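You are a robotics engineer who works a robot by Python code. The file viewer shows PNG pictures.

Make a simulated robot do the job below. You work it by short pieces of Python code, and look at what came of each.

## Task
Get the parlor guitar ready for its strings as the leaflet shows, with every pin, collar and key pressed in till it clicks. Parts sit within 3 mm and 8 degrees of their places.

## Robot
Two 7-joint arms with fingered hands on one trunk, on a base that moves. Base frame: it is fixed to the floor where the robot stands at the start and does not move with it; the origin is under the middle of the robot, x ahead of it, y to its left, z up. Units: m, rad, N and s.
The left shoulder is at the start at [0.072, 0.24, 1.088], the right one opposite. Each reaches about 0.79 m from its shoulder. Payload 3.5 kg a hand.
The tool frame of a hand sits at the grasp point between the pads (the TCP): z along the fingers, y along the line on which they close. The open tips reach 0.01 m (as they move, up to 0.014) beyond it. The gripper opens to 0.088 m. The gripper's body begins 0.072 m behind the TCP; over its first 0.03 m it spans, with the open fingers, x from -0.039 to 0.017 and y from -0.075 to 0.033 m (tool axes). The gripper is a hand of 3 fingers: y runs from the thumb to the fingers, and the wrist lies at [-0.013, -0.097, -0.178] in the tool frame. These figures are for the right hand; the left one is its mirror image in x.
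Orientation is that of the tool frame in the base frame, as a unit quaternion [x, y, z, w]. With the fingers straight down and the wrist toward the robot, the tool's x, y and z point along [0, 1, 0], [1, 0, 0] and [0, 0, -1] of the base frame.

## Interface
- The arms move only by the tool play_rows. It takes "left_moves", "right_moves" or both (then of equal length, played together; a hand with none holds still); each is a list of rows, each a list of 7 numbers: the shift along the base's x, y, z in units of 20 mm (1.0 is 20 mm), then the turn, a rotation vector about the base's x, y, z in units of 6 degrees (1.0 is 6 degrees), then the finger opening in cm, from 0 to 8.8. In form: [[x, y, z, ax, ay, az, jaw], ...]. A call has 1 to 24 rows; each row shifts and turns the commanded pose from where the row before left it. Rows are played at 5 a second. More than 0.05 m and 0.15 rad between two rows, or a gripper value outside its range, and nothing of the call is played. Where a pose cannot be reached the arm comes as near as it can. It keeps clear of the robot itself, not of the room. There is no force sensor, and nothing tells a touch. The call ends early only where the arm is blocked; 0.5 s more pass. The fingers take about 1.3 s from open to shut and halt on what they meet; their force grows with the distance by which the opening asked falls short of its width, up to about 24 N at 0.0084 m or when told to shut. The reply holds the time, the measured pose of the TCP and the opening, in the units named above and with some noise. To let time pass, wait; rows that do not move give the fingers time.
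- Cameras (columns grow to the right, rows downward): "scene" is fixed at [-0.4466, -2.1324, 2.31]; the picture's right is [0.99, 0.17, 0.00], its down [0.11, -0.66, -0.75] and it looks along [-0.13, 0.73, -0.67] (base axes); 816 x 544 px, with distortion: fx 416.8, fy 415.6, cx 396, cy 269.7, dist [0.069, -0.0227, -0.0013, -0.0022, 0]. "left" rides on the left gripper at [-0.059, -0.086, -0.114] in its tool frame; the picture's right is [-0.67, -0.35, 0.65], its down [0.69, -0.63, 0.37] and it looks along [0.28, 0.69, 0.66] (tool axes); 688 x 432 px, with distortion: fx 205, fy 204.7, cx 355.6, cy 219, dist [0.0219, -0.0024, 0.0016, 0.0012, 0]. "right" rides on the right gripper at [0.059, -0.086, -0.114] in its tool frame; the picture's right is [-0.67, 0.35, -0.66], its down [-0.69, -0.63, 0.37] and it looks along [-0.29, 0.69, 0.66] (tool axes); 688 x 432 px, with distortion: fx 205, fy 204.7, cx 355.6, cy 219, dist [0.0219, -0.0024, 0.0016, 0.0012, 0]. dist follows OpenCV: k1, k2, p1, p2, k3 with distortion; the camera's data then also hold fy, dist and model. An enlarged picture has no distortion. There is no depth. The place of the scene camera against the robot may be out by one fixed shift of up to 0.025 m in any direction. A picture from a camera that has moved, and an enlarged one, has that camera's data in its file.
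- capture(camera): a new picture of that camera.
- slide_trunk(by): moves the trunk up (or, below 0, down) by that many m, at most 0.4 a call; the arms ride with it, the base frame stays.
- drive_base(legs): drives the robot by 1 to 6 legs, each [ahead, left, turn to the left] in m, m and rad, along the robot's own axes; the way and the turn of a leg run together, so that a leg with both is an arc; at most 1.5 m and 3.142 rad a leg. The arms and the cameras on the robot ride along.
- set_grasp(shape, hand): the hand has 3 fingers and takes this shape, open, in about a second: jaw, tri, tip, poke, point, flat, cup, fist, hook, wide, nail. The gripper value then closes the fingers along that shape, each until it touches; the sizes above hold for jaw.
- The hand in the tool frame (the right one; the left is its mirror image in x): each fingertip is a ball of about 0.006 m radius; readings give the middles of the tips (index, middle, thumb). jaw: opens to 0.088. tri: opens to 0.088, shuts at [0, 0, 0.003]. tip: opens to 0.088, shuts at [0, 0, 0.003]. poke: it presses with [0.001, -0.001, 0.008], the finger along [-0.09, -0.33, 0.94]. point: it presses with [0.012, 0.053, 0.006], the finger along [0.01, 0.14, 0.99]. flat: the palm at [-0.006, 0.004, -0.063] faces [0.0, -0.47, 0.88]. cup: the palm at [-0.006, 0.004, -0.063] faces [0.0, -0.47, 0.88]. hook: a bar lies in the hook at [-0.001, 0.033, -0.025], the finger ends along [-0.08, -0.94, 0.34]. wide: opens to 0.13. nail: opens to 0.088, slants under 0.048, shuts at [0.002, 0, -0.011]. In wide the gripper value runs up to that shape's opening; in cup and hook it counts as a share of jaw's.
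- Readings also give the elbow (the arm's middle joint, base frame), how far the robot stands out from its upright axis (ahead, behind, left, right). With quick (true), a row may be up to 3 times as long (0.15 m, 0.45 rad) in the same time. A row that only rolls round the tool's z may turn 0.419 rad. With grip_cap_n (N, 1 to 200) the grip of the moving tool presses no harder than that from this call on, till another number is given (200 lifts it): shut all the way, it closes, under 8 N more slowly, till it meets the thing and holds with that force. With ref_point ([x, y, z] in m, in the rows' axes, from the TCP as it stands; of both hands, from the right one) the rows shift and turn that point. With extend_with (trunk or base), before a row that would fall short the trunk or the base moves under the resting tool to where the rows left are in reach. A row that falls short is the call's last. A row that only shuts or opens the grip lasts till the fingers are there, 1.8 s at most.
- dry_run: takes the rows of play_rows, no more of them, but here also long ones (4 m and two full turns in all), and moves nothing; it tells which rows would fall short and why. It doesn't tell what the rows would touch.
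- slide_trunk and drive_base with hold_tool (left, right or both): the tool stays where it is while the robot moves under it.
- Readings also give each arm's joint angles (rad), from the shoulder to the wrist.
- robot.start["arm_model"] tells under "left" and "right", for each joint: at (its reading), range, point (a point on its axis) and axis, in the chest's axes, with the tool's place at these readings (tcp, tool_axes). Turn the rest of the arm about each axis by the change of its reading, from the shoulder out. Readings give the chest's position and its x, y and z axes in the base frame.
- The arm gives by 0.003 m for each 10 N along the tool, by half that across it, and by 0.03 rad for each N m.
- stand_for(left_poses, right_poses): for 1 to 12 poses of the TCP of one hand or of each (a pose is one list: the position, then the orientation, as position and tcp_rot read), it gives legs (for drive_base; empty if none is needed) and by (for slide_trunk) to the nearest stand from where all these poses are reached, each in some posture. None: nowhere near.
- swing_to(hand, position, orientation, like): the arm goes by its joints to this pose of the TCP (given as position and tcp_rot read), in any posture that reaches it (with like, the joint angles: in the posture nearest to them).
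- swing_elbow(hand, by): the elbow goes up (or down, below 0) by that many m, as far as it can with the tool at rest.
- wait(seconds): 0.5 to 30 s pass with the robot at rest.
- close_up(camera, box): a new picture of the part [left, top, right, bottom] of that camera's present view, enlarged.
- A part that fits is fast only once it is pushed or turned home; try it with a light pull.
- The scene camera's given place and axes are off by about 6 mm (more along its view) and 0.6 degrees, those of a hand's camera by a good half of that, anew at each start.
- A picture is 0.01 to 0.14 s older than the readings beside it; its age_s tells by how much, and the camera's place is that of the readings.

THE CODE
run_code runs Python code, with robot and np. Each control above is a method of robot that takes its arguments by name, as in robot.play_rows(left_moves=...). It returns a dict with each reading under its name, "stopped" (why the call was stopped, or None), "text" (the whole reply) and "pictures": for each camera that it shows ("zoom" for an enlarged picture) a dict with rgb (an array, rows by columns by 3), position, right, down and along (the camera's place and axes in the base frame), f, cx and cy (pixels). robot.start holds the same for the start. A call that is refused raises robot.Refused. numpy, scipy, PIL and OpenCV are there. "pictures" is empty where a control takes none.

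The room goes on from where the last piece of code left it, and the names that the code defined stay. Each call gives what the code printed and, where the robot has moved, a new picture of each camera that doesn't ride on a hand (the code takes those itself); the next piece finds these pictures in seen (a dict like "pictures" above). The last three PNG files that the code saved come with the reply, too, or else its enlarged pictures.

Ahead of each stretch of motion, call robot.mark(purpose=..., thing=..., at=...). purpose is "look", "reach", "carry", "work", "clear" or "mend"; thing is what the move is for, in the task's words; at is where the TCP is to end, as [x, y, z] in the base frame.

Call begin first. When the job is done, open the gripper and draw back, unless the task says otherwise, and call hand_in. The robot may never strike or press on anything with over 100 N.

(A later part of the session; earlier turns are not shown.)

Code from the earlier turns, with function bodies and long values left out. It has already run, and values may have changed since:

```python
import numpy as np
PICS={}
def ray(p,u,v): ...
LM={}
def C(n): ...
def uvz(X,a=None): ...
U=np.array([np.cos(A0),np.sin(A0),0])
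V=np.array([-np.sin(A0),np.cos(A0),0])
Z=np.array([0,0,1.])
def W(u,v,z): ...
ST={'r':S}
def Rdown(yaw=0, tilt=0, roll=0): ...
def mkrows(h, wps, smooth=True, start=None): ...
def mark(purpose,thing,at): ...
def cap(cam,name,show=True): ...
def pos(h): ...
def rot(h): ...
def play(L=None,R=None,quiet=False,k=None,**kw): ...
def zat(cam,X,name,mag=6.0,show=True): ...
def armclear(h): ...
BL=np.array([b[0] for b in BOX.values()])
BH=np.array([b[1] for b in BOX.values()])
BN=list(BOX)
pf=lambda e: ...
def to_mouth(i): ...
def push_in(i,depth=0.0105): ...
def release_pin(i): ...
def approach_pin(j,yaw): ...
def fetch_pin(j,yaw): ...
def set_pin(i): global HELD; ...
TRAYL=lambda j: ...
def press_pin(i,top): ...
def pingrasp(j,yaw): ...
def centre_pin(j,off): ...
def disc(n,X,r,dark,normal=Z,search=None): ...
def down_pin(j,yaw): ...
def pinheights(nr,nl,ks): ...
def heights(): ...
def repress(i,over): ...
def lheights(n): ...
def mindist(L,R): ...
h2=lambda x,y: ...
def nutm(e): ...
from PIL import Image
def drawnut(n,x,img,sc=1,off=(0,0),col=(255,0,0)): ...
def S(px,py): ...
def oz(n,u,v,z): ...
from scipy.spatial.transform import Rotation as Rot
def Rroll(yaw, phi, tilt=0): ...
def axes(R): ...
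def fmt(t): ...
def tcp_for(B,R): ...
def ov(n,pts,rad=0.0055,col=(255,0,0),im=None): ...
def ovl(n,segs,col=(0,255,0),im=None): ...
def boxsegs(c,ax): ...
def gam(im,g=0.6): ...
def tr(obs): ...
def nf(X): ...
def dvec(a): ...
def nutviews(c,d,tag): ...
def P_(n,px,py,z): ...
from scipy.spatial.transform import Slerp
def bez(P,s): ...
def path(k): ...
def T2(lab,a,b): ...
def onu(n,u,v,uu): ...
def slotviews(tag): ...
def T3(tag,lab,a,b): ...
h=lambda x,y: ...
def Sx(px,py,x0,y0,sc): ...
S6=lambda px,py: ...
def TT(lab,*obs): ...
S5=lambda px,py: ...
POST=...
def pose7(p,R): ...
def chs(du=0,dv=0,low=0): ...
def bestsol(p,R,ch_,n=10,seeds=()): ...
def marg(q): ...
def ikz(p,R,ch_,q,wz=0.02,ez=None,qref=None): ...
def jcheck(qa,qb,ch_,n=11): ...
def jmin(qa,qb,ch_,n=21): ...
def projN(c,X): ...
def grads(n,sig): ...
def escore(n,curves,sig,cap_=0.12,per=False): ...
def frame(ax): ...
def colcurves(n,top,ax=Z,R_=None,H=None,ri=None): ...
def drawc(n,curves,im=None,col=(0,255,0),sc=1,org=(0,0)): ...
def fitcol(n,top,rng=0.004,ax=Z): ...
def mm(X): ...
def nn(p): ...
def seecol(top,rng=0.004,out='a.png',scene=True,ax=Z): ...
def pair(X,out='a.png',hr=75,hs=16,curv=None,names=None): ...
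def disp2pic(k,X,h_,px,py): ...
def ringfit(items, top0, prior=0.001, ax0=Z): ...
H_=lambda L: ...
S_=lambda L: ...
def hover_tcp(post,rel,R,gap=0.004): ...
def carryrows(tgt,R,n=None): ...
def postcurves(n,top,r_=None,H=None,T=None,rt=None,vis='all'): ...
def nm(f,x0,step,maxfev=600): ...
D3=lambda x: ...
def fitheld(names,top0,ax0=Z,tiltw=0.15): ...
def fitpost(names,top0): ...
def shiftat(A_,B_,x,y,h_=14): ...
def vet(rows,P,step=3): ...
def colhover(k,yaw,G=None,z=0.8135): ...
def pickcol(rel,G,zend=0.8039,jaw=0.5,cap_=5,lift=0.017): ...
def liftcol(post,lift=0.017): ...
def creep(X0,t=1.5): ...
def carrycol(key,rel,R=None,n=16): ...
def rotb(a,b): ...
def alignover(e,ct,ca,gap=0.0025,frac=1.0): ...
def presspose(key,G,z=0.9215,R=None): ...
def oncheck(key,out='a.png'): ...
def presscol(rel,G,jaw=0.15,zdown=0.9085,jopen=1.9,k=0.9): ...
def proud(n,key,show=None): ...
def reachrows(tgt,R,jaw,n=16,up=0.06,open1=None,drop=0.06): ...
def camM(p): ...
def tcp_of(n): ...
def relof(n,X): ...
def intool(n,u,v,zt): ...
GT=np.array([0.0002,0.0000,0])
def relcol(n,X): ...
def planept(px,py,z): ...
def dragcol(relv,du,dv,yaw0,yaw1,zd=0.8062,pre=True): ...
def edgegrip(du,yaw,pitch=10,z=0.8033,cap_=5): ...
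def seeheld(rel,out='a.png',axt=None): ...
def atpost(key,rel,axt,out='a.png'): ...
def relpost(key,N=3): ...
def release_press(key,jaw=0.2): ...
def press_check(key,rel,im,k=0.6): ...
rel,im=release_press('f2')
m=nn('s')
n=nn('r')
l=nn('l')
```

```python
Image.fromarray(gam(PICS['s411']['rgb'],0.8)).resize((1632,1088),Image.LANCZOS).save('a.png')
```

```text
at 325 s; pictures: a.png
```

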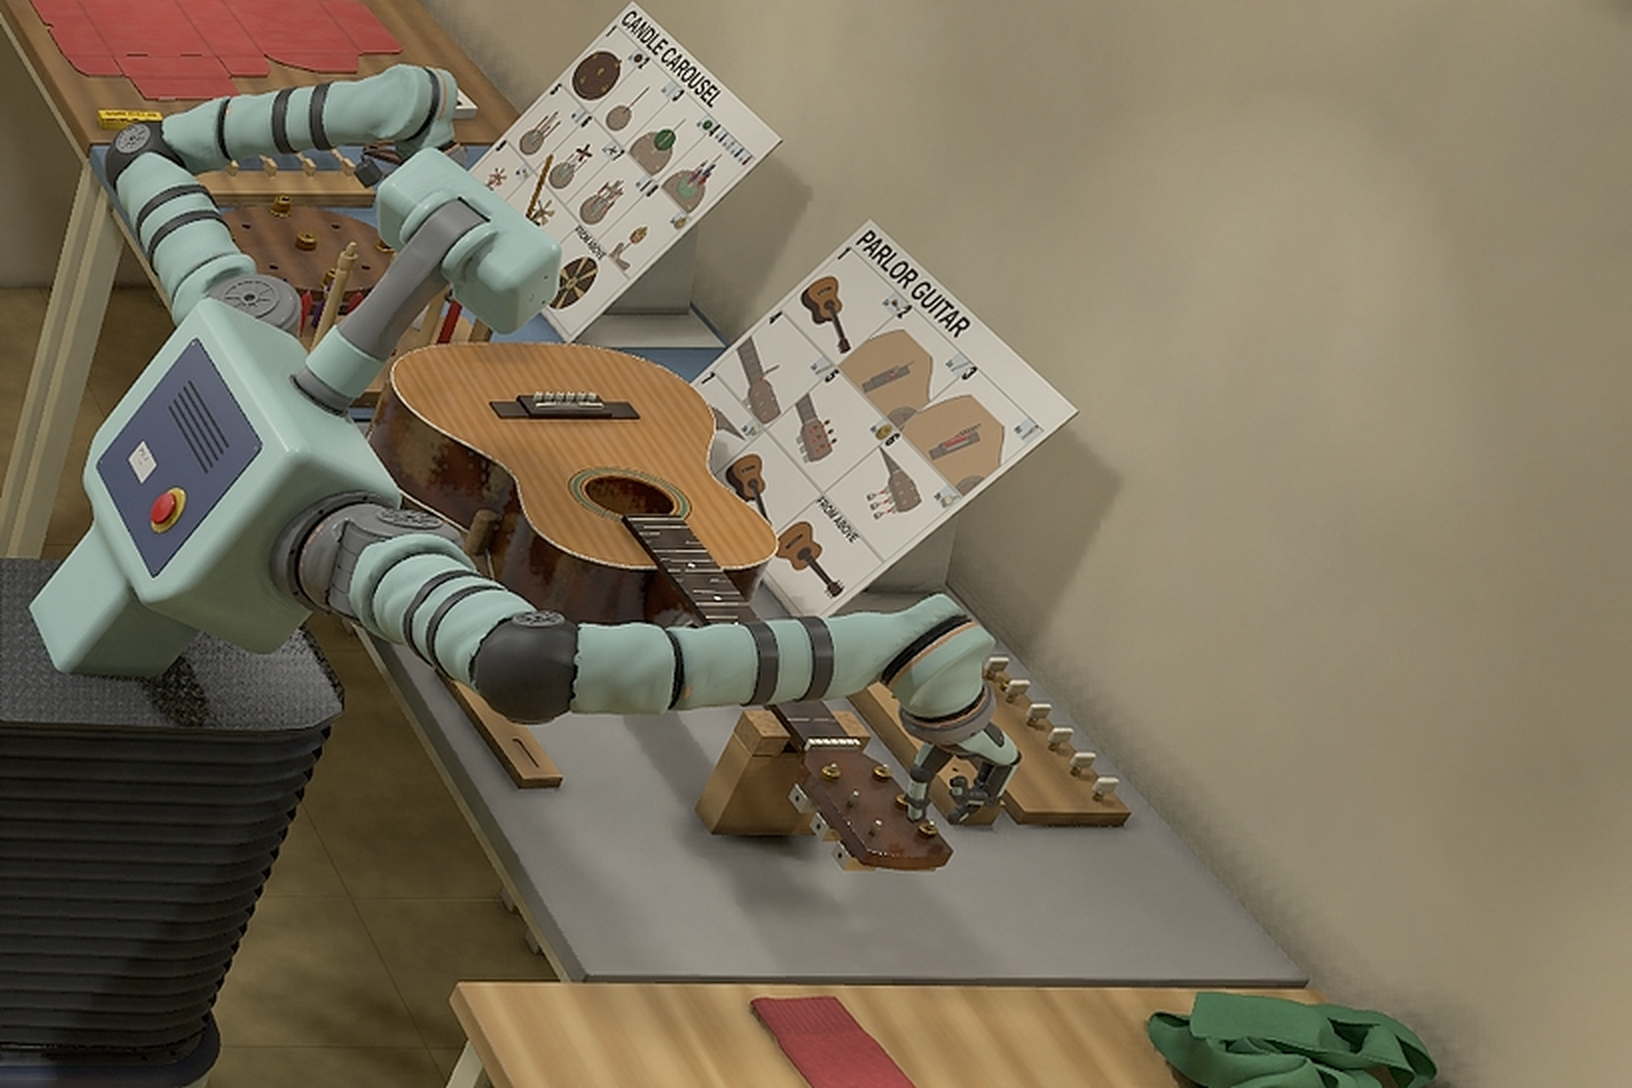

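```python
top,err=tr([('s411',1078/2,410/2),('l413',251.5,73)]); print('top right corner',mm(top),err)
# lower corner: on the same v
o,d=ray(C('s411'),822/2,620/2); tt=(uvz(top)[1]-uvz(o)[1])/uvz(d)[1]; low=o+tt*d; print('low',mm(low))
print('base plate',mm(oz('s411',948/2,596/2,0.785)))
def leafdist(X):
    a,b=uvz(low),uvz(top); x=uvz(X); e=(b-a)[[0,2]]; L=np.linalg.norm(e); e/=L; nrm=np.array([-e[1],e[0]])
    q=(x-a)[[0,2]]; s=np.clip(q@e,0,L); dd=q-s*e
    dv=max(0,a[1]-x[1]); return np.hypot(np.linalg.norm(dd),dv)*1000, q@nrm*1000, (a[1]-x[1])*1000
for k,yaws in ((0,(-20,-10,0)),(1,(-10,0,10))):
  for yaw in yaws:
    t,R=colhover(k,yaw,GT,0.806)
    c=t+R.apply([0.062,-0.094,-0.122]); print(k,yaw,mm(c),np.round(leafdist(c)))
```

```text
top right corner [1067.4  213.8 1045.6] [np.float64(0.8), np.float64(0.8)]
low [925.8 213.8 802. ]
base plate [1099.4  285.7  785. ]
0 -20 [951.8 204.2 928. ] [42. 41. 10.]
0 -10 [937.2 191.1 928. ] [58. 54. 23.]
0 0 [925.  175.7 928. ] [74. 64. 38.]
1 -10 [978.9 178.9 928. ] [39. 17. 35.]
1 0 [966.7 163.6 928. ] [57. 28. 50.]
1 10 [957.4 146.3 928. ] [77. 36. 68.]
at 325 s; pictures: none, as the robot has not moved
```

```python
keep=[i for i,b in enumerate(BN) if not b.startswith('leaf')]
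BN=[BN[i] for i in keep]; BL=BL[keep]; BH=BH[keep]
for i,z0 in enumerate(np.arange(0.78,1.05,0.02)):
    u0=0.9258+(max(z0,0.802)-0.802)*(1.0674-0.9258)/(1.0456-0.802)
    BN.append('leaf'); BL=np.vstack([BL,[u0,0.2138,z0]]); BH=np.vstack([BH,[1.12,0.56,z0+0.02]])
t,R=colhover(0,-18,GT,0.8135)
rows,P=reachrows(t,R,2.1,n=18)
ok=vet(rows,P,6)
mark('reach','collar',t)
play(R=rows); print(armclear('right'))
X,n=seecol(LM['col0']); relv=relcol(n,X); print(np.round(relv*1000,1),ST['r']['right_fingertips'])
```

```text
err   0.0 clr   51 thumb/head     margin 0.46 minq6 1.33 q [ 1.94  2.08 -1.33  1.55  2.25 -1.36  0.36] elbow [ 0.39 -0.22  1.05]
  err   0.0 clr   56 thumb/head     margin 0.52 minq6 1.36 q [ 2.    1.67 -1.26  1.64  1.91 -1.5   1.09] elbow [ 0.51 -0.2   1.04]
  err   0.0 clr   68 upper/neck     margin 0.88 minq6 1.51 q [ 2.02  1.04 -1.37  1.27  1.66 -1.52  1.48] elbow [ 0.64 -0.07  1.02]
  err   0.0 clr   19 cam/leaf       margin 0.94 minq6 1.42 q [ 1.98  0.8  -1.39  0.98  1.57 -1.42  1.44] elbow [ 0.67 -0.01  0.99]
max step 38.91402947098435 1.4840276782870225
every row is in reach
right meas [1021.1  113.6  814.6] est [1018.9  113.7  813.5] drot [-0.02  0.26  0.24] open 0.0192 elbow [ 0.67  -0.01   0.993] q [1.997, 0.812, -1.403, 0.993, 1.581, -1.428, 1.442] t 329.4
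(np.float64(0.02188498730819458), 'cam/leaf')
collar [1021.   110.3  803.8] score 0.56 in tool [-3.1  0.9 10.8]
z true 814.9
[-3.4  0.5 10.7] [[0.0009, 0.0164, 0.0036], [-0.007, -0.0029, -0.039], [-0.0003, -0.0178, 0.0034]]
at 329 s; pictures: scene, a.png
```

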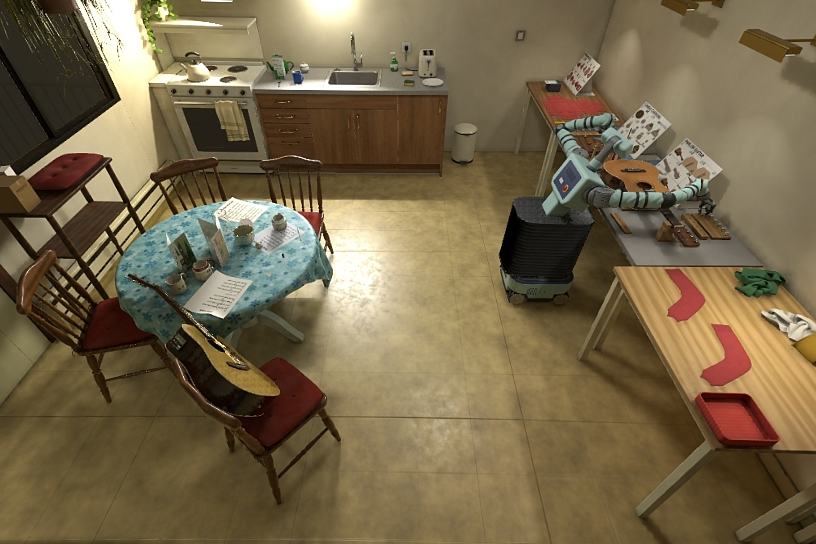

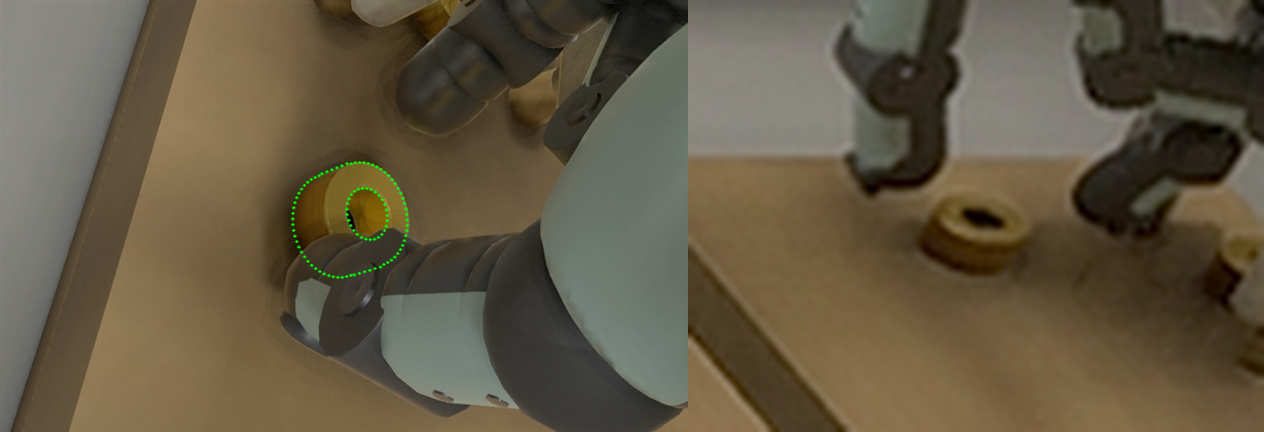

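```python
mark('work','collar',W(0.9794,0.108,0.8062))
dragcol(relv,0.9794-uvz(X)[0],-0.002,-18,0,pre=True)
X,n=seecol(W(0.9794,0.108,0.8042)); print(np.round(relof(n,X)*1000,1),ST['r']['right_fingertips'],armclear('right'))
```

```text
right meas [977.1 108.4 805.8] est [978.3 108.  806.2] drot [-0.17 -0.1   0.08] open 0.0166 elbow [ 0.641 -0.081  0.99 ] q [1.911, 1.047, -1.351, 1.382, 1.524, -1.267, 1.255] t 332.6
[[0.001, 0.0114, 0.0021], [-0.007, -0.0032, -0.044], [-0.0007, -0.0134, 0.0023]] 0.0166
collar [977.9 111.4 804.2] score 0.54 in tool [3.1 0.7 1.6]
[1.6 0.6 2.5] [[0.001, 0.0114, 0.0021], [-0.007, -0.0032, -0.044], [-0.0007, -0.0134, 0.0023]] (np.float64(0.01870897421505713), 'cam/body')
at 333 s; pictures: scene, a.png
```

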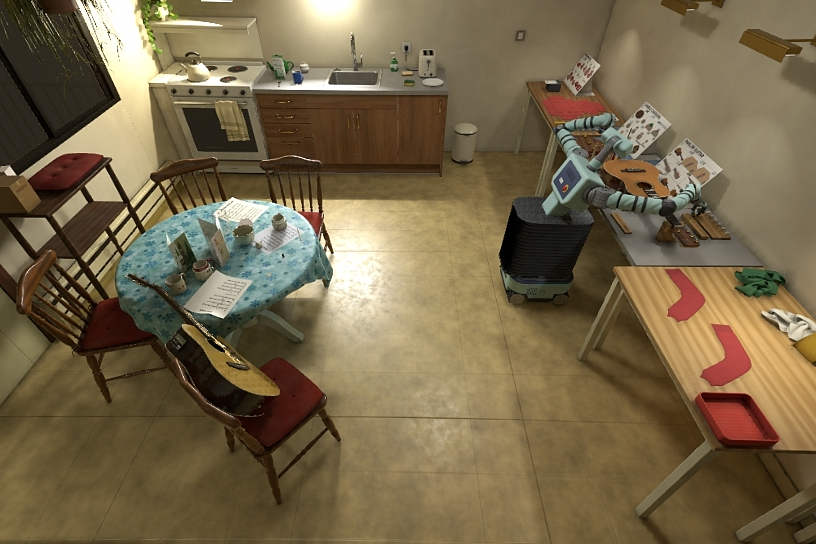

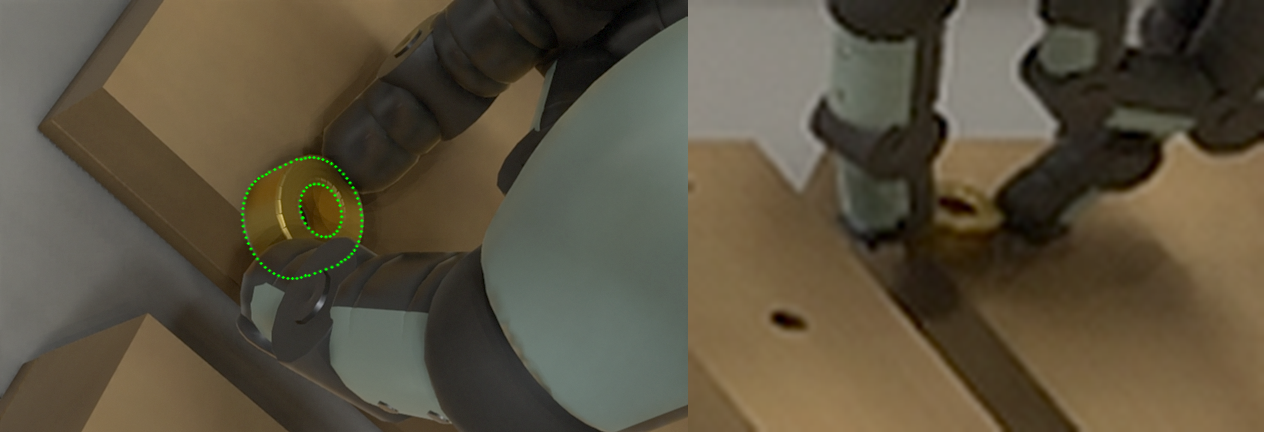

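```python
OUT=np.array([uvz(oz('s411',a/2,b/2,0.899)) for a,b in [(735,568),(755,565),(770,558),(778,545),(776,530),(765,515),(745,500),(720,480),(708,460)]]); print(np.round(OUT*1000))
for yaw in (0,6,10):
    c=uvz(W(0.977,0.1105,0.8033)+Rdown(yaw,10).apply([0.062,-0.094,-0.122])); print(yaw,np.round(c*1000),np.linalg.norm(OUT-c,axis=1).min())
```

```text
[[773. 161. 899.]
 [795. 166. 899.]
 [816. 179. 899.]
 [835. 204. 899.]
 [846. 232. 899.]
 [848. 261. 899.]
 [840. 290. 899.]
 [832. 330. 899.]
 [837. 371. 899.]]
0 [863. 173. 907.] 0.04268915753063357
6 [857. 160. 907.] 0.04615821415141481
10 [854. 152. 907.] 0.04764316943872197
at 333 s; pictures: none, as the robot has not moved
```

```python
i=BN.index('body'); BL[i]=[0.595,0.215,0.78]; BH[i]=[0.85,0.36,0.9]
i=BN.index('body0'); BL[i]=[0.63,0.165,0.78]; BH[i]=[0.82,0.22,0.9]
mark('reach','collar',W(0.977,0.110,0.8033))
p0=pos('right'); p1=p0-0.0012*U+0.002*V; p1[2]=0.8033
wp=[dict(d=0*Z,jaw=1.8,n=1),dict(p=p1,R=Rdown(3,10),n=2)]
play(R=mkrows('right',wp,smooth=False),k=0,grip_cap_n=5)
X,n=seecol(W(0.978,0.1105,0.8042)); print(np.round(relof(n,X)*1000,1),ST['r']['right_fingertips']); rv=relcol(n,X); print(np.round(rv*1000,1),armclear('right'))
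```

```text
right meas [976.1 110.3 802.6] est [976.7 110.1 803.3] drot [-0.04  0.22 -0.27] open 0.0182 elbow [ 0.633 -0.1    0.98 ] q [1.854, 1.108, -1.339, 1.517, 1.309, -1.143, 1.321] t 334.2
collar [975.9 112.9 804.2] score 0.63 in tool [ 2.6  0.3 -1.6]
[ 2.4  0.2 -1.4] [[0.0021, 0.011, 0.0033], [-0.007, -0.0032, -0.044], [-0.0008, -0.014, 0.0013]]
z true 803.3
[ 2.   0.6 -0.8] (np.float64(0.01643399327814656), 'thumb/trays')
at 334 s; pictures: scene, a.png
```

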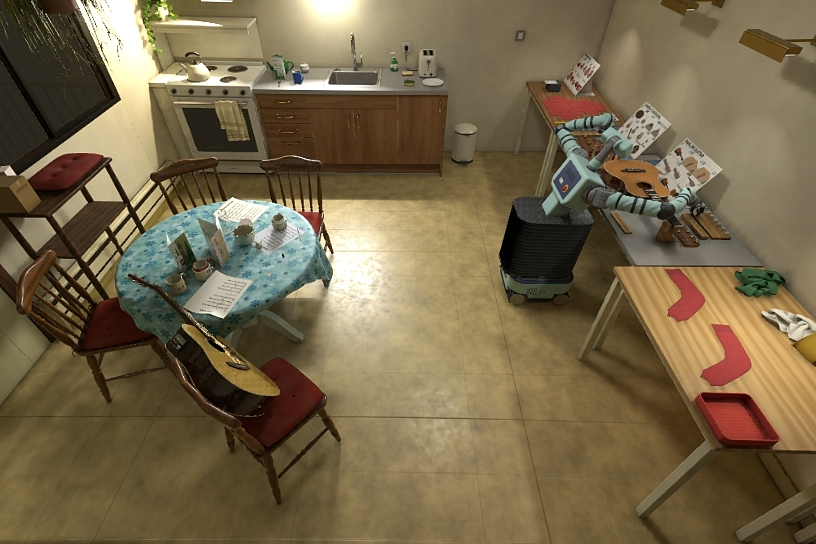

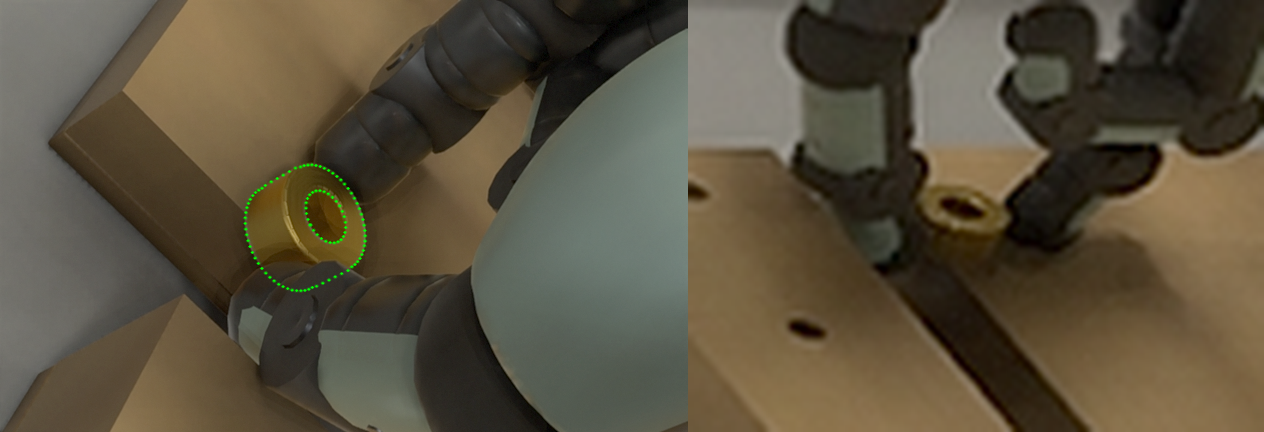

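```python
play(R=mkrows('right',[dict(d=0.0015*V+0.001*U+0.0008*Z,n=1),dict(d=0*Z,jaw=0.7,n=1),dict(d=0*Z,n=1)],smooth=False),k=0,grip_cap_n=5); print(ST['r']['right_fingertips'],ST['r']['right_opening'])
X,n=seecol(W(0.9765,0.1125,0.8042)); print(np.round(relof(n,X)*1000,1))
```

```text
right meas [978.  111.5 803.6] est [977.7 111.6 804.1] drot [-0.04  0.22 -0.27] open 0.0127 elbow [ 0.635 -0.099  0.984] q [1.881, 1.108, -1.372, 1.513, 1.316, -1.129, 1.326] t 335.4
[[0.0004, 0.0106, 0.0028], [-0.0064, -0.0029, -0.0434], [-0.0001, -0.011, 0.002]] 0.0127
collar [981.6 115.  804.2] score 0.59 in tool [3.3 3.8 0. ]
[1.9 3.1 1.3]
at 335 s; pictures: scene, a.png
```

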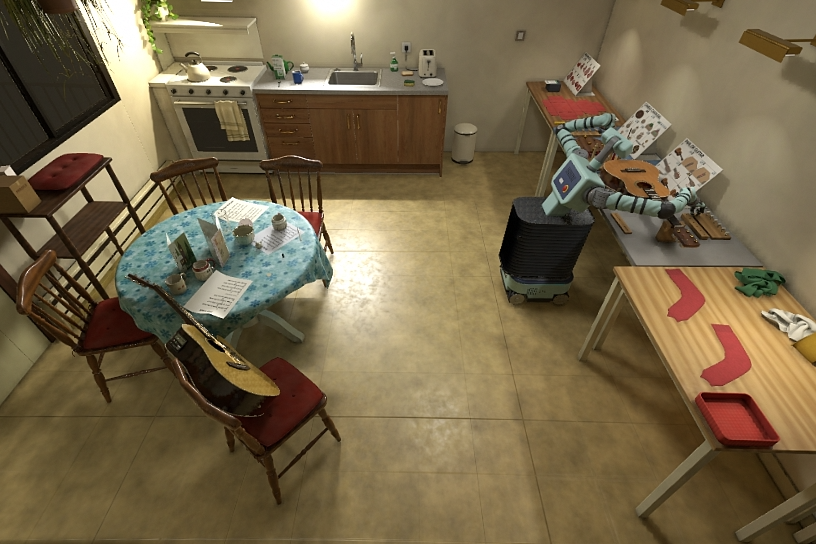

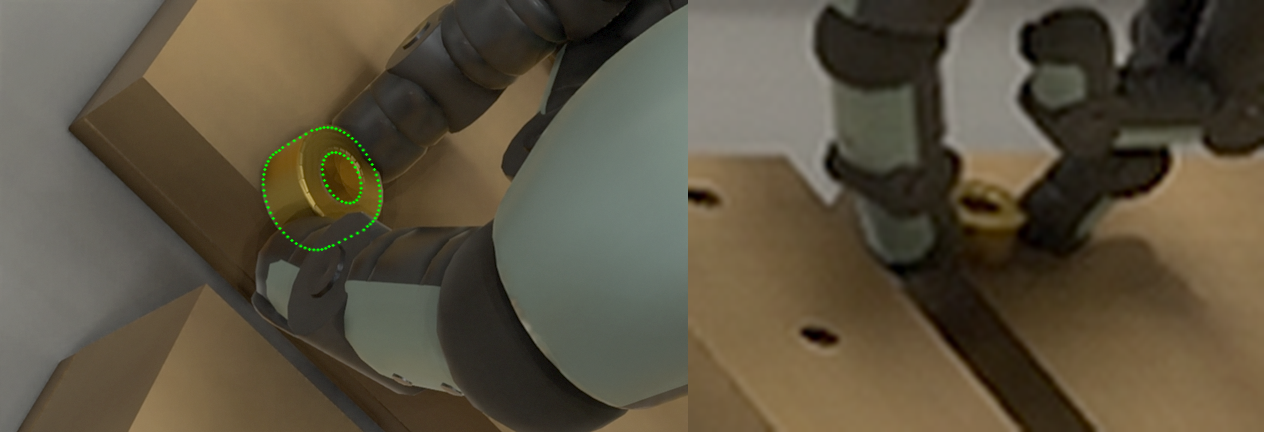

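```python
rel,axt=seeheld(np.array([0.003,0.001,-0.001]))
```

```text
held [979.8 115.8 805.6] [0.024 0.005 1.   ] tilt 1.4 score 0.76 tool [ 2.8  1.7 -0.4]
at 335 s; pictures: a.png
```

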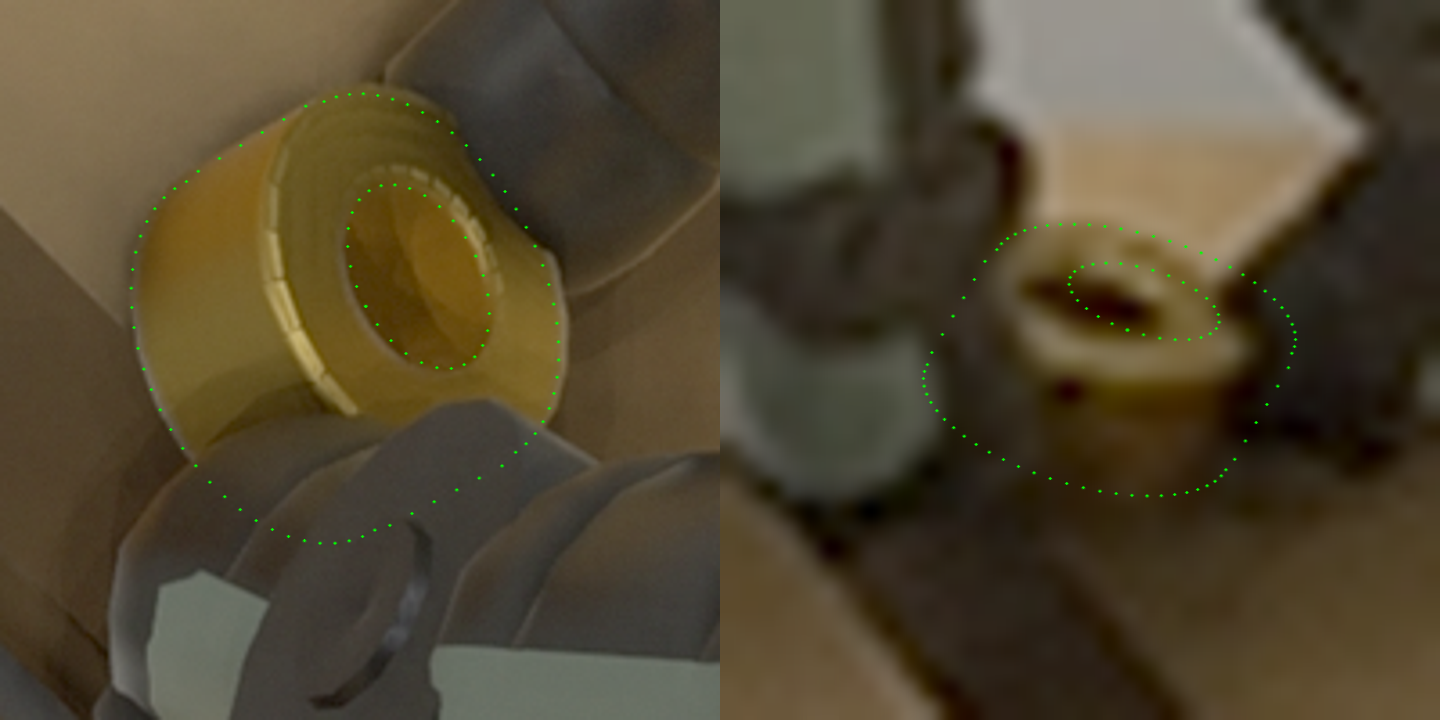

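```python
mark('mend','collar',pos('right')+0.003*V)
play(R=mkrows('right',[dict(d=0.0012*Z,jaw=1.8,n=1),dict(d=0.0033*V,n=1),dict(d=0*Z,n=1)],smooth=False),k=0,grip_cap_n=5); print(ST['r']['right_fingertips'],ST['r']['right_opening'])
X,n=seecol(W(0.9785,0.115,0.8042)); print(np.round(relof(n,X)*1000,1)); rv=relcol(n,X); print(np.round(rv*1000,1))
rel,axt=seeheld(rv,out='b.png')
```

```text
right meas [980.  115.4 803.7] est [977.7 114.9 805.3] drot [-0.04  0.22 -0.27] open 0.0164 elbow [ 0.635 -0.096  0.984] q [1.885, 1.1, -1.37, 1.51, 1.319, -1.136, 1.33] t 336.5
[[0.0001, 0.0134, 0.0034], [-0.007, -0.0034, -0.042], [-0.0001, -0.0141, 0.0018]] 0.0164
collar [979.8 118.2 804.2] score 0.65 in tool [ 2.8 -0.  -0.5]
[2.1 2.  0.9]
z true 805.1
[1.9 2.2 1.3]
held [978.6 118.7 805.3] [ 0.049 -0.023  0.999] tilt 3.1 score 0.9 tool [ 2.7  1.  -0.3]
at 336 s; pictures: scene, a.png, b.png
```

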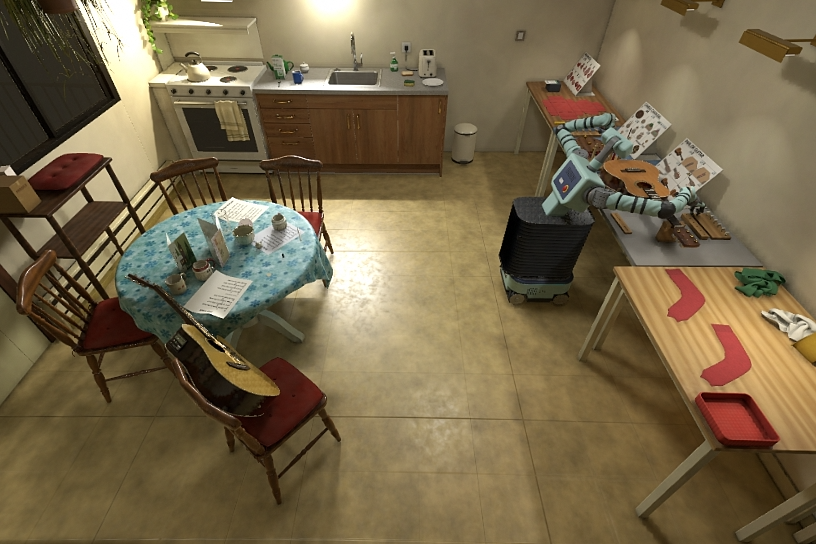

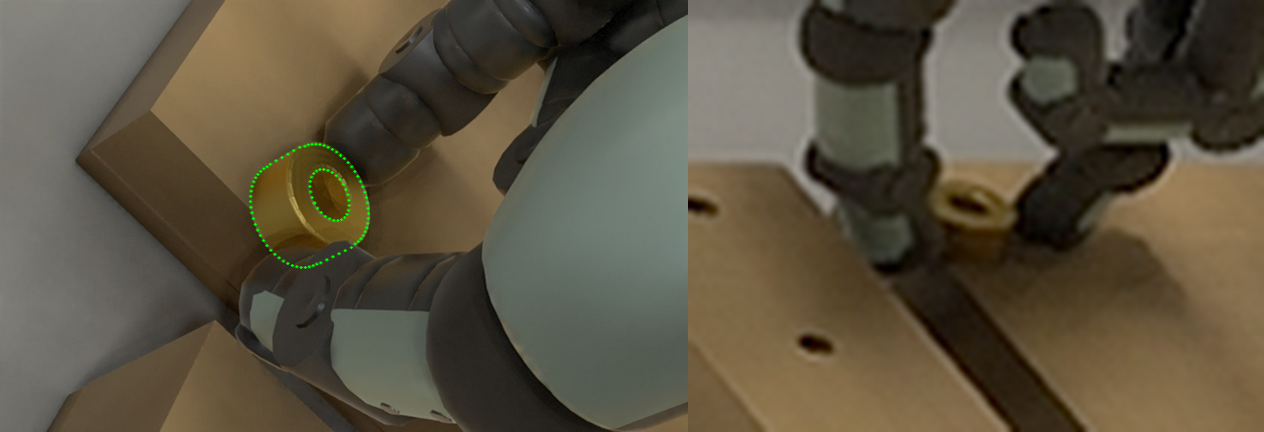

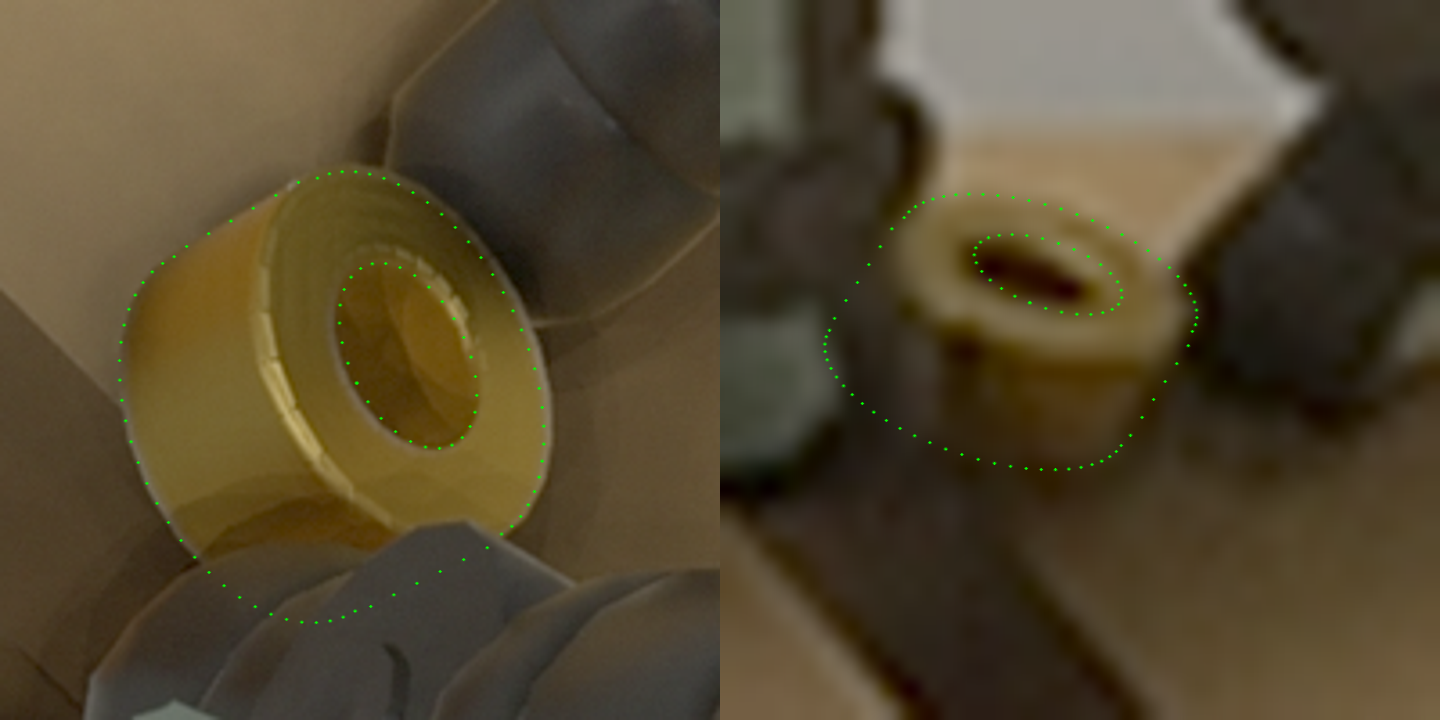

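```python
play(R=mkrows('right',[dict(d=0*Z,jaw=2.15,n=1),dict(d=0.0027*V+0.0003*U,n=1),dict(d=-0.001*Z,n=1)],smooth=False),k=0,grip_cap_n=5); print(ST['r']['right_fingertips'],ST['r']['right_opening'])
rel,axt=seeheld(np.array([0.0003,0.001,-0.001]),out='b.png')
```

```text
right meas [978.8 118.5 804. ] est [978.  117.6 804.3] drot [ 0.2   0.12 -0.25] open 0.022 elbow [ 0.635 -0.092  0.981] q [1.881, 1.093, -1.368, 1.506, 1.312, -1.134, 1.335] t 337.7
[[-0.0002, 0.0157, 0.0033], [-0.008, -0.004, -0.0407], [0.0002, -0.0167, 0.0018]] 0.022
held [977.2 118.6 804.9] [ 0.06  -0.004  0.998] tilt 3.4 score 0.94 tool [-0.3 -0.4 -2.2]
at 338 s; pictures: scene, b.png
```

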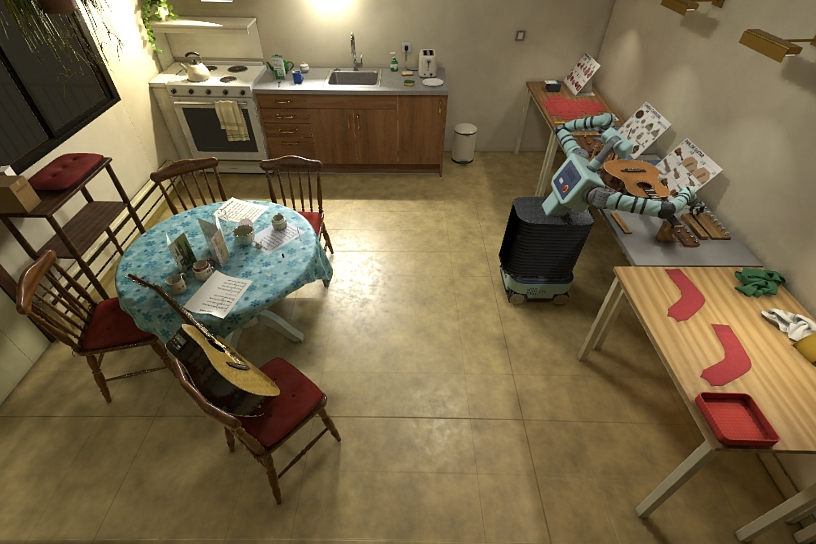

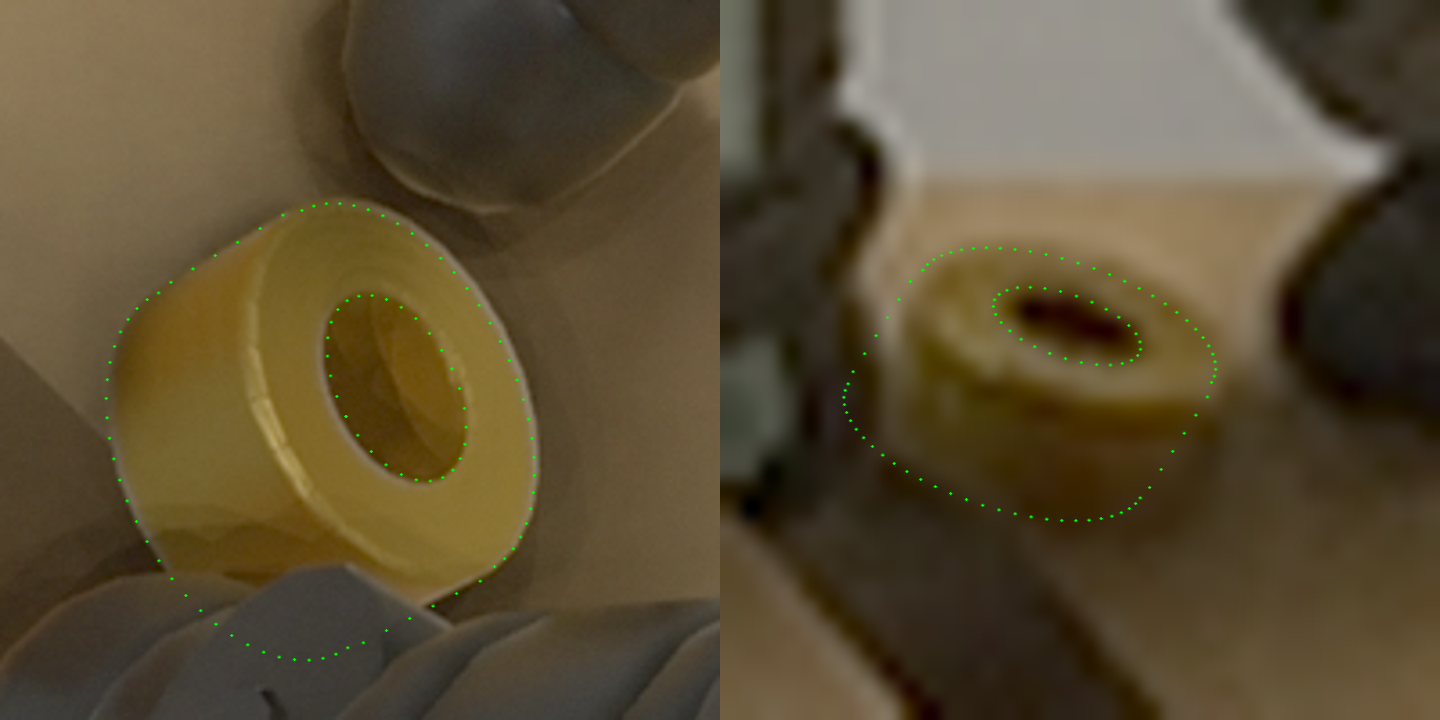

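```python
mark('reach','collar',pos('right'))
play(R=mkrows('right',[dict(d=0*Z,jaw=0.7,n=1),dict(d=0*Z,n=1)],smooth=False),k=0,grip_cap_n=5); print(ST['r']['right_fingertips'],ST['r']['right_opening'])
if ST['r']['right_opening']<0.0128:
    mark('carry','collar',POST['n2']+0.012*Z)
    play(R=mkrows('right',[dict(d=0.006*Z,n=1),dict(d=0.012*Z,n=1)],smooth=False),k=0.2)
    rel,axt=seeheld(np.array([0,0.001,-0.0015])); print(ST['r']['right_opening'])
```

```text
right meas [978.9 119.  804.1] est [978.  117.6 804.3] drot [ 0.2  -0.05 -0.33] open 0.0101 elbow [ 0.635 -0.092  0.981] q [1.881, 1.093, -1.367, 1.506, 1.309, -1.133, 1.337] t 339.1
[[0.0004, 0.011, 0.0035], [-0.0075, -0.0026, -0.0458], [0.0002, -0.0108, 0.0021]] 0.0101
right meas [979.1 117.2 820.9] est [978.  117.6 822.3] drot [ 0.2  -0.05 -0.33] open 0.01 elbow [ 0.635 -0.094  0.988] q [1.909, 1.103, -1.354, 1.506, 1.356, -1.166, 1.319] t 340.1
held [979.2 118.5 823.2] [ 0.014 -0.019  1.   ] tilt 1.4 score 0.74 tool [-0.2  0.5 -1.2]
0.01
at 340 s; pictures: scene, a.png
```

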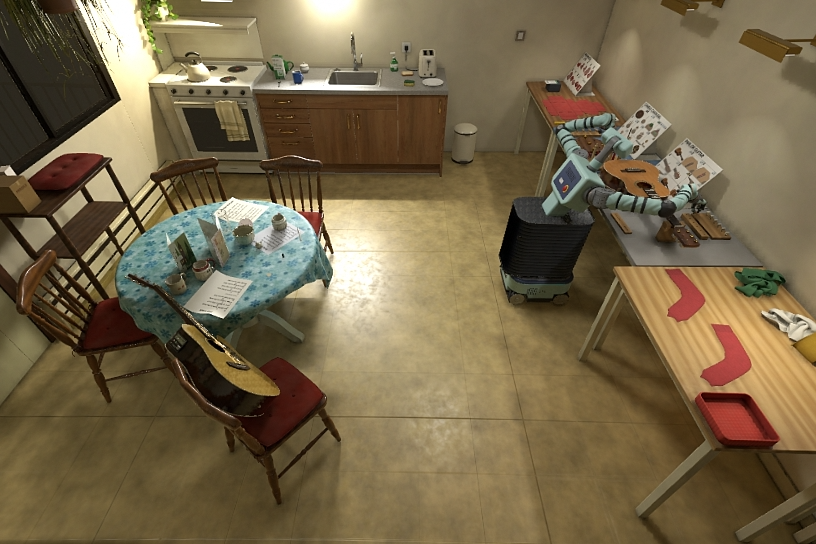

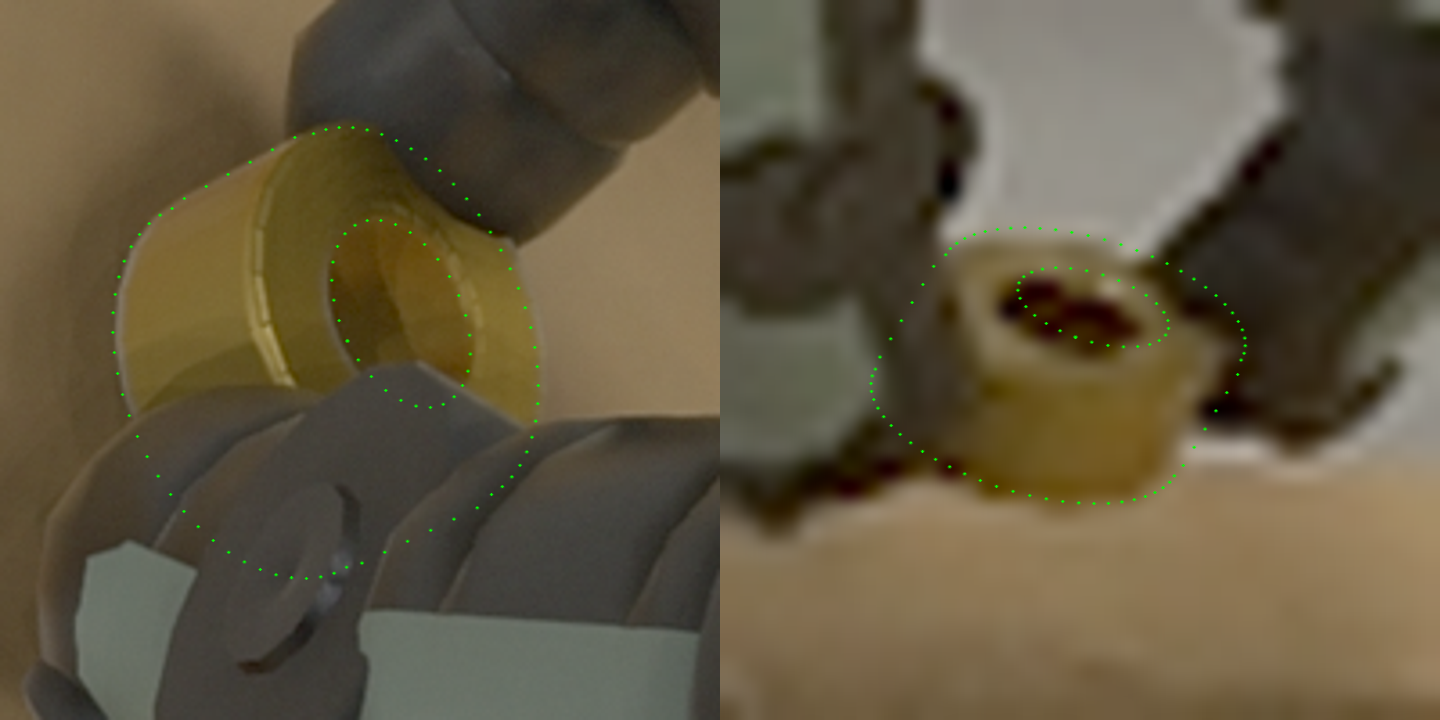

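```python
R=Rdown(0,11); tgt=hover_tcp(POST['n1'],np.array([0,0.0006,-0.0012]),R)
def carryrows2(tgt,R,n,up=0.11,over=0.075):
    p0=pos('right'); ctrl=[p0,p0+up*Z-0.01*U,tgt+over*Z+0.35*(p0-tgt)*np.array([1,1,0]),tgt+0.045*Z,tgt]
    tt=np.linspace(0,1,201); pts=np.array([bez(ctrl,s) for s in tt]); L=np.r_[0,np.cumsum(np.linalg.norm(np.diff(pts,axis=0),axis=1))]
    ss=np.linspace(0,1,n+1)[1:]; ss=ss*ss*(3-2*ss)*0.75+ss*0.25; ss=np.interp(ss*L[-1],L,tt)
    sl_=Slerp([0,1],Rot.concatenate([rot('right'),R]))
    P=[(bez(ctrl,s),sl_(s)) for s in ss]
    return mkrows('right',[dict(p=p,R=R_,n=1) for p,R_ in P],smooth=False),P
rows,P=carryrows2(tgt,R,19)
print(np.array([mm(p) for p,_ in P])[9:]); ok=vet(rows,P,4)
```

```text
[[ 837.6  -52.8  956.7]
 [ 815.3  -81.1  962.3]
 [ 793.4 -108.9  965.6]
 [ 772.4 -135.5  966.7]
 [ 752.9 -160.2  965.4]
 [ 735.3 -182.4  961.8]
 [ 720.4 -201.2  955.6]
 [ 708.8 -215.6  947. ]
 [ 702.  -224.2  936.2]
 [ 700.3 -226.2  926.9]]
  err   0.2 clr   35 cam/body0      margin 0.99 minq6 1.19 q [ 1.95  1.13 -1.34  1.52  1.41 -1.21  1.31] elbow [ 0.63 -0.1   1.  ]
  err   0.0 clr   47 cam/body0      margin 0.80 minq6 1.23 q [ 2.02  1.39 -1.3   1.72  1.59 -1.31  1.25] elbow [ 0.58 -0.15  1.03]
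  err   0.0 clr   90 thumb/neck     margin 0.61 minq6 1.29 q [ 2.03  1.81 -1.24  1.91  1.83 -1.29  1.02] elbow [ 0.47 -0.21  1.04]
  err   0.0 clr   75 thumb/head     margin 0.37 minq6 1.20 q [ 2.03  2.2  -1.29  1.94  2.07 -1.2   0.61] elbow [ 0.35 -0.22  1.04]
  err   0.0 clr   49 thumb/head     margin 0.17 minq6 1.10 q [ 2.06  2.4  -1.45  1.92  2.17 -1.1   0.3 ] elbow [ 0.29 -0.21  1.03]
  err   0.2 clr   41 thumb/head     margin 0.16 minq6 1.07 q [ 2.07  2.41 -1.48  1.93  2.15 -1.07  0.29] elbow [ 0.29 -0.21  1.02]
max step 36.874302846009385 0.2129180759520255
every row is in reach
at 340 s; pictures: scene
```

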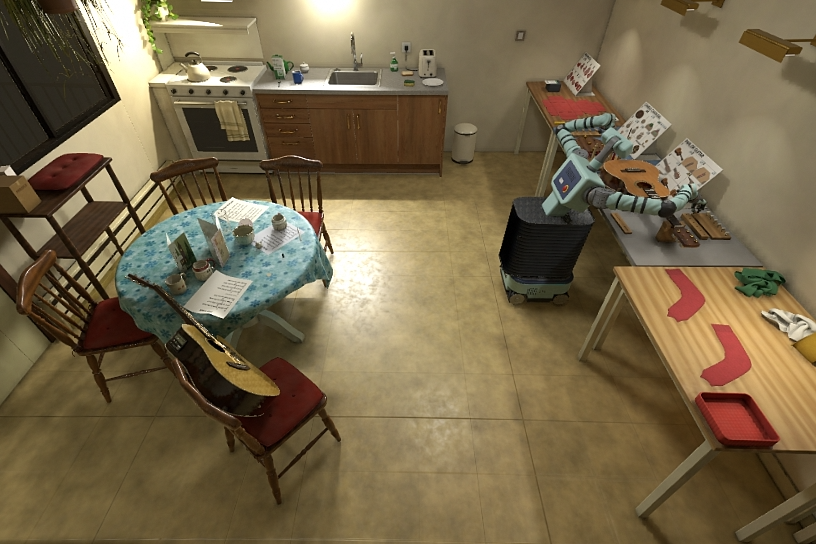

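```python
mark('carry','collar',tgt)
play(R=rows); print(ST['r']['right_opening'],armclear('right'))
res=atpost('n1',rel,axt)
```

```text
right meas [ 701.  -224.5  925.7] est [ 700.3 -226.2  926.9] drot [0.04 0.17 0.05] open 0.0112 elbow [ 0.288 -0.21   1.026] q [2.073, 2.407, -1.492, 1.934, 2.149, -1.068, 0.29] t 345.0
0.0112 (np.float64(0.04234087121810762), 'thumb/head')
collar [ 700.3 -225.3  928.5] [-0.007  0.029  1.   ] 0.85 tool [ 0.3  0.3 -2. ]
post [ 700.6 -227.1  918.3] 1.41
post top - collar bottom centre [ 0.2 -1.6 -2.7]
at 345 s; pictures: scene, a.png
```

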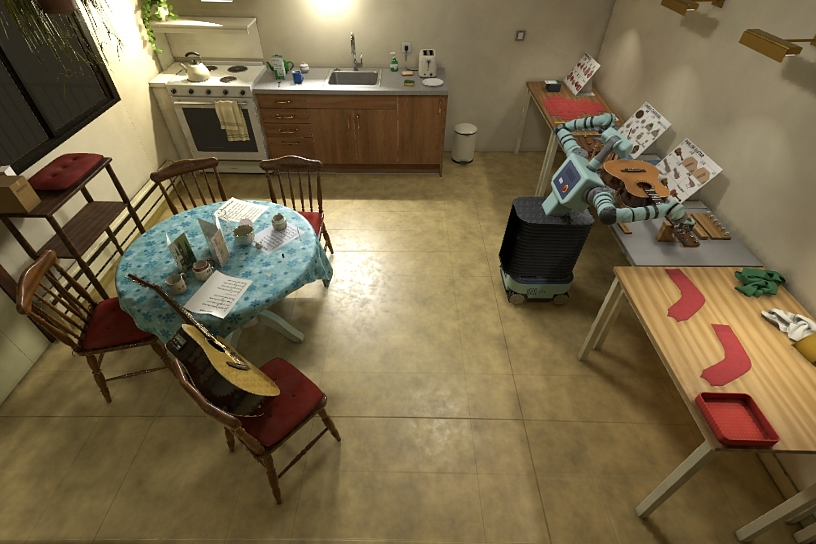

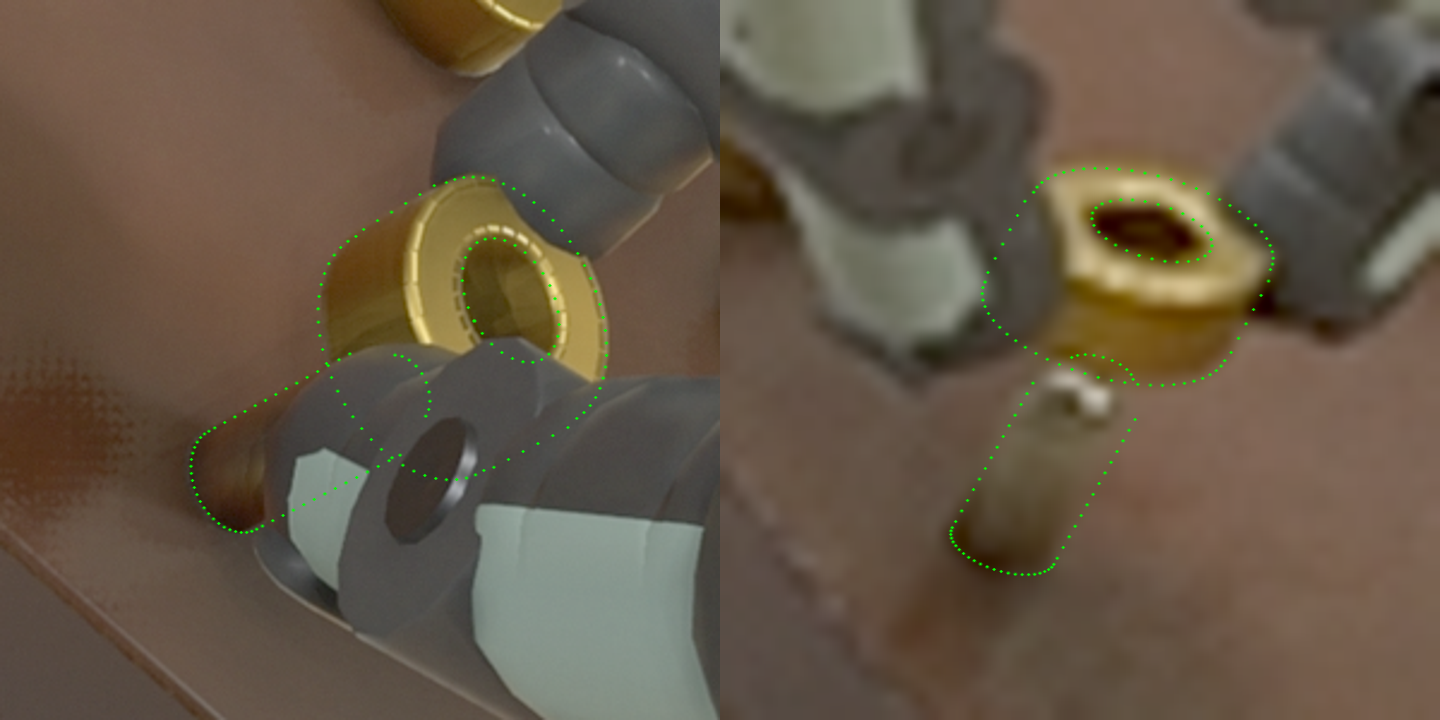

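```python
play(R=mkrows('right',[dict(d=-0.0013*V+0.0002*U-0.0015*Z,n=1),dict(d=-0.0105*Z,n=4)],smooth=False),k=0.0)
res=atpost('n1',rel,axt)
```

```text
right meas [ 700.4 -226.4  914.4] est [ 701.  -226.3  914.1] drot [0.01 0.05 0.02] open 0.0112 elbow [ 0.285 -0.212  1.022] q [2.07, 2.412, -1.527, 1.944, 2.129, -1.025, 0.267] t 346.2
collar [ 702.1 -224.9  915.6] [0.073 0.04  0.997] 0.77 tool [-0.4  2.  -0.5]
post [ 701.  -226.2  916.1] 1.23
post top - collar bottom centre [-0.5 -1.   8. ]
at 346 s; pictures: scene, a.png
```

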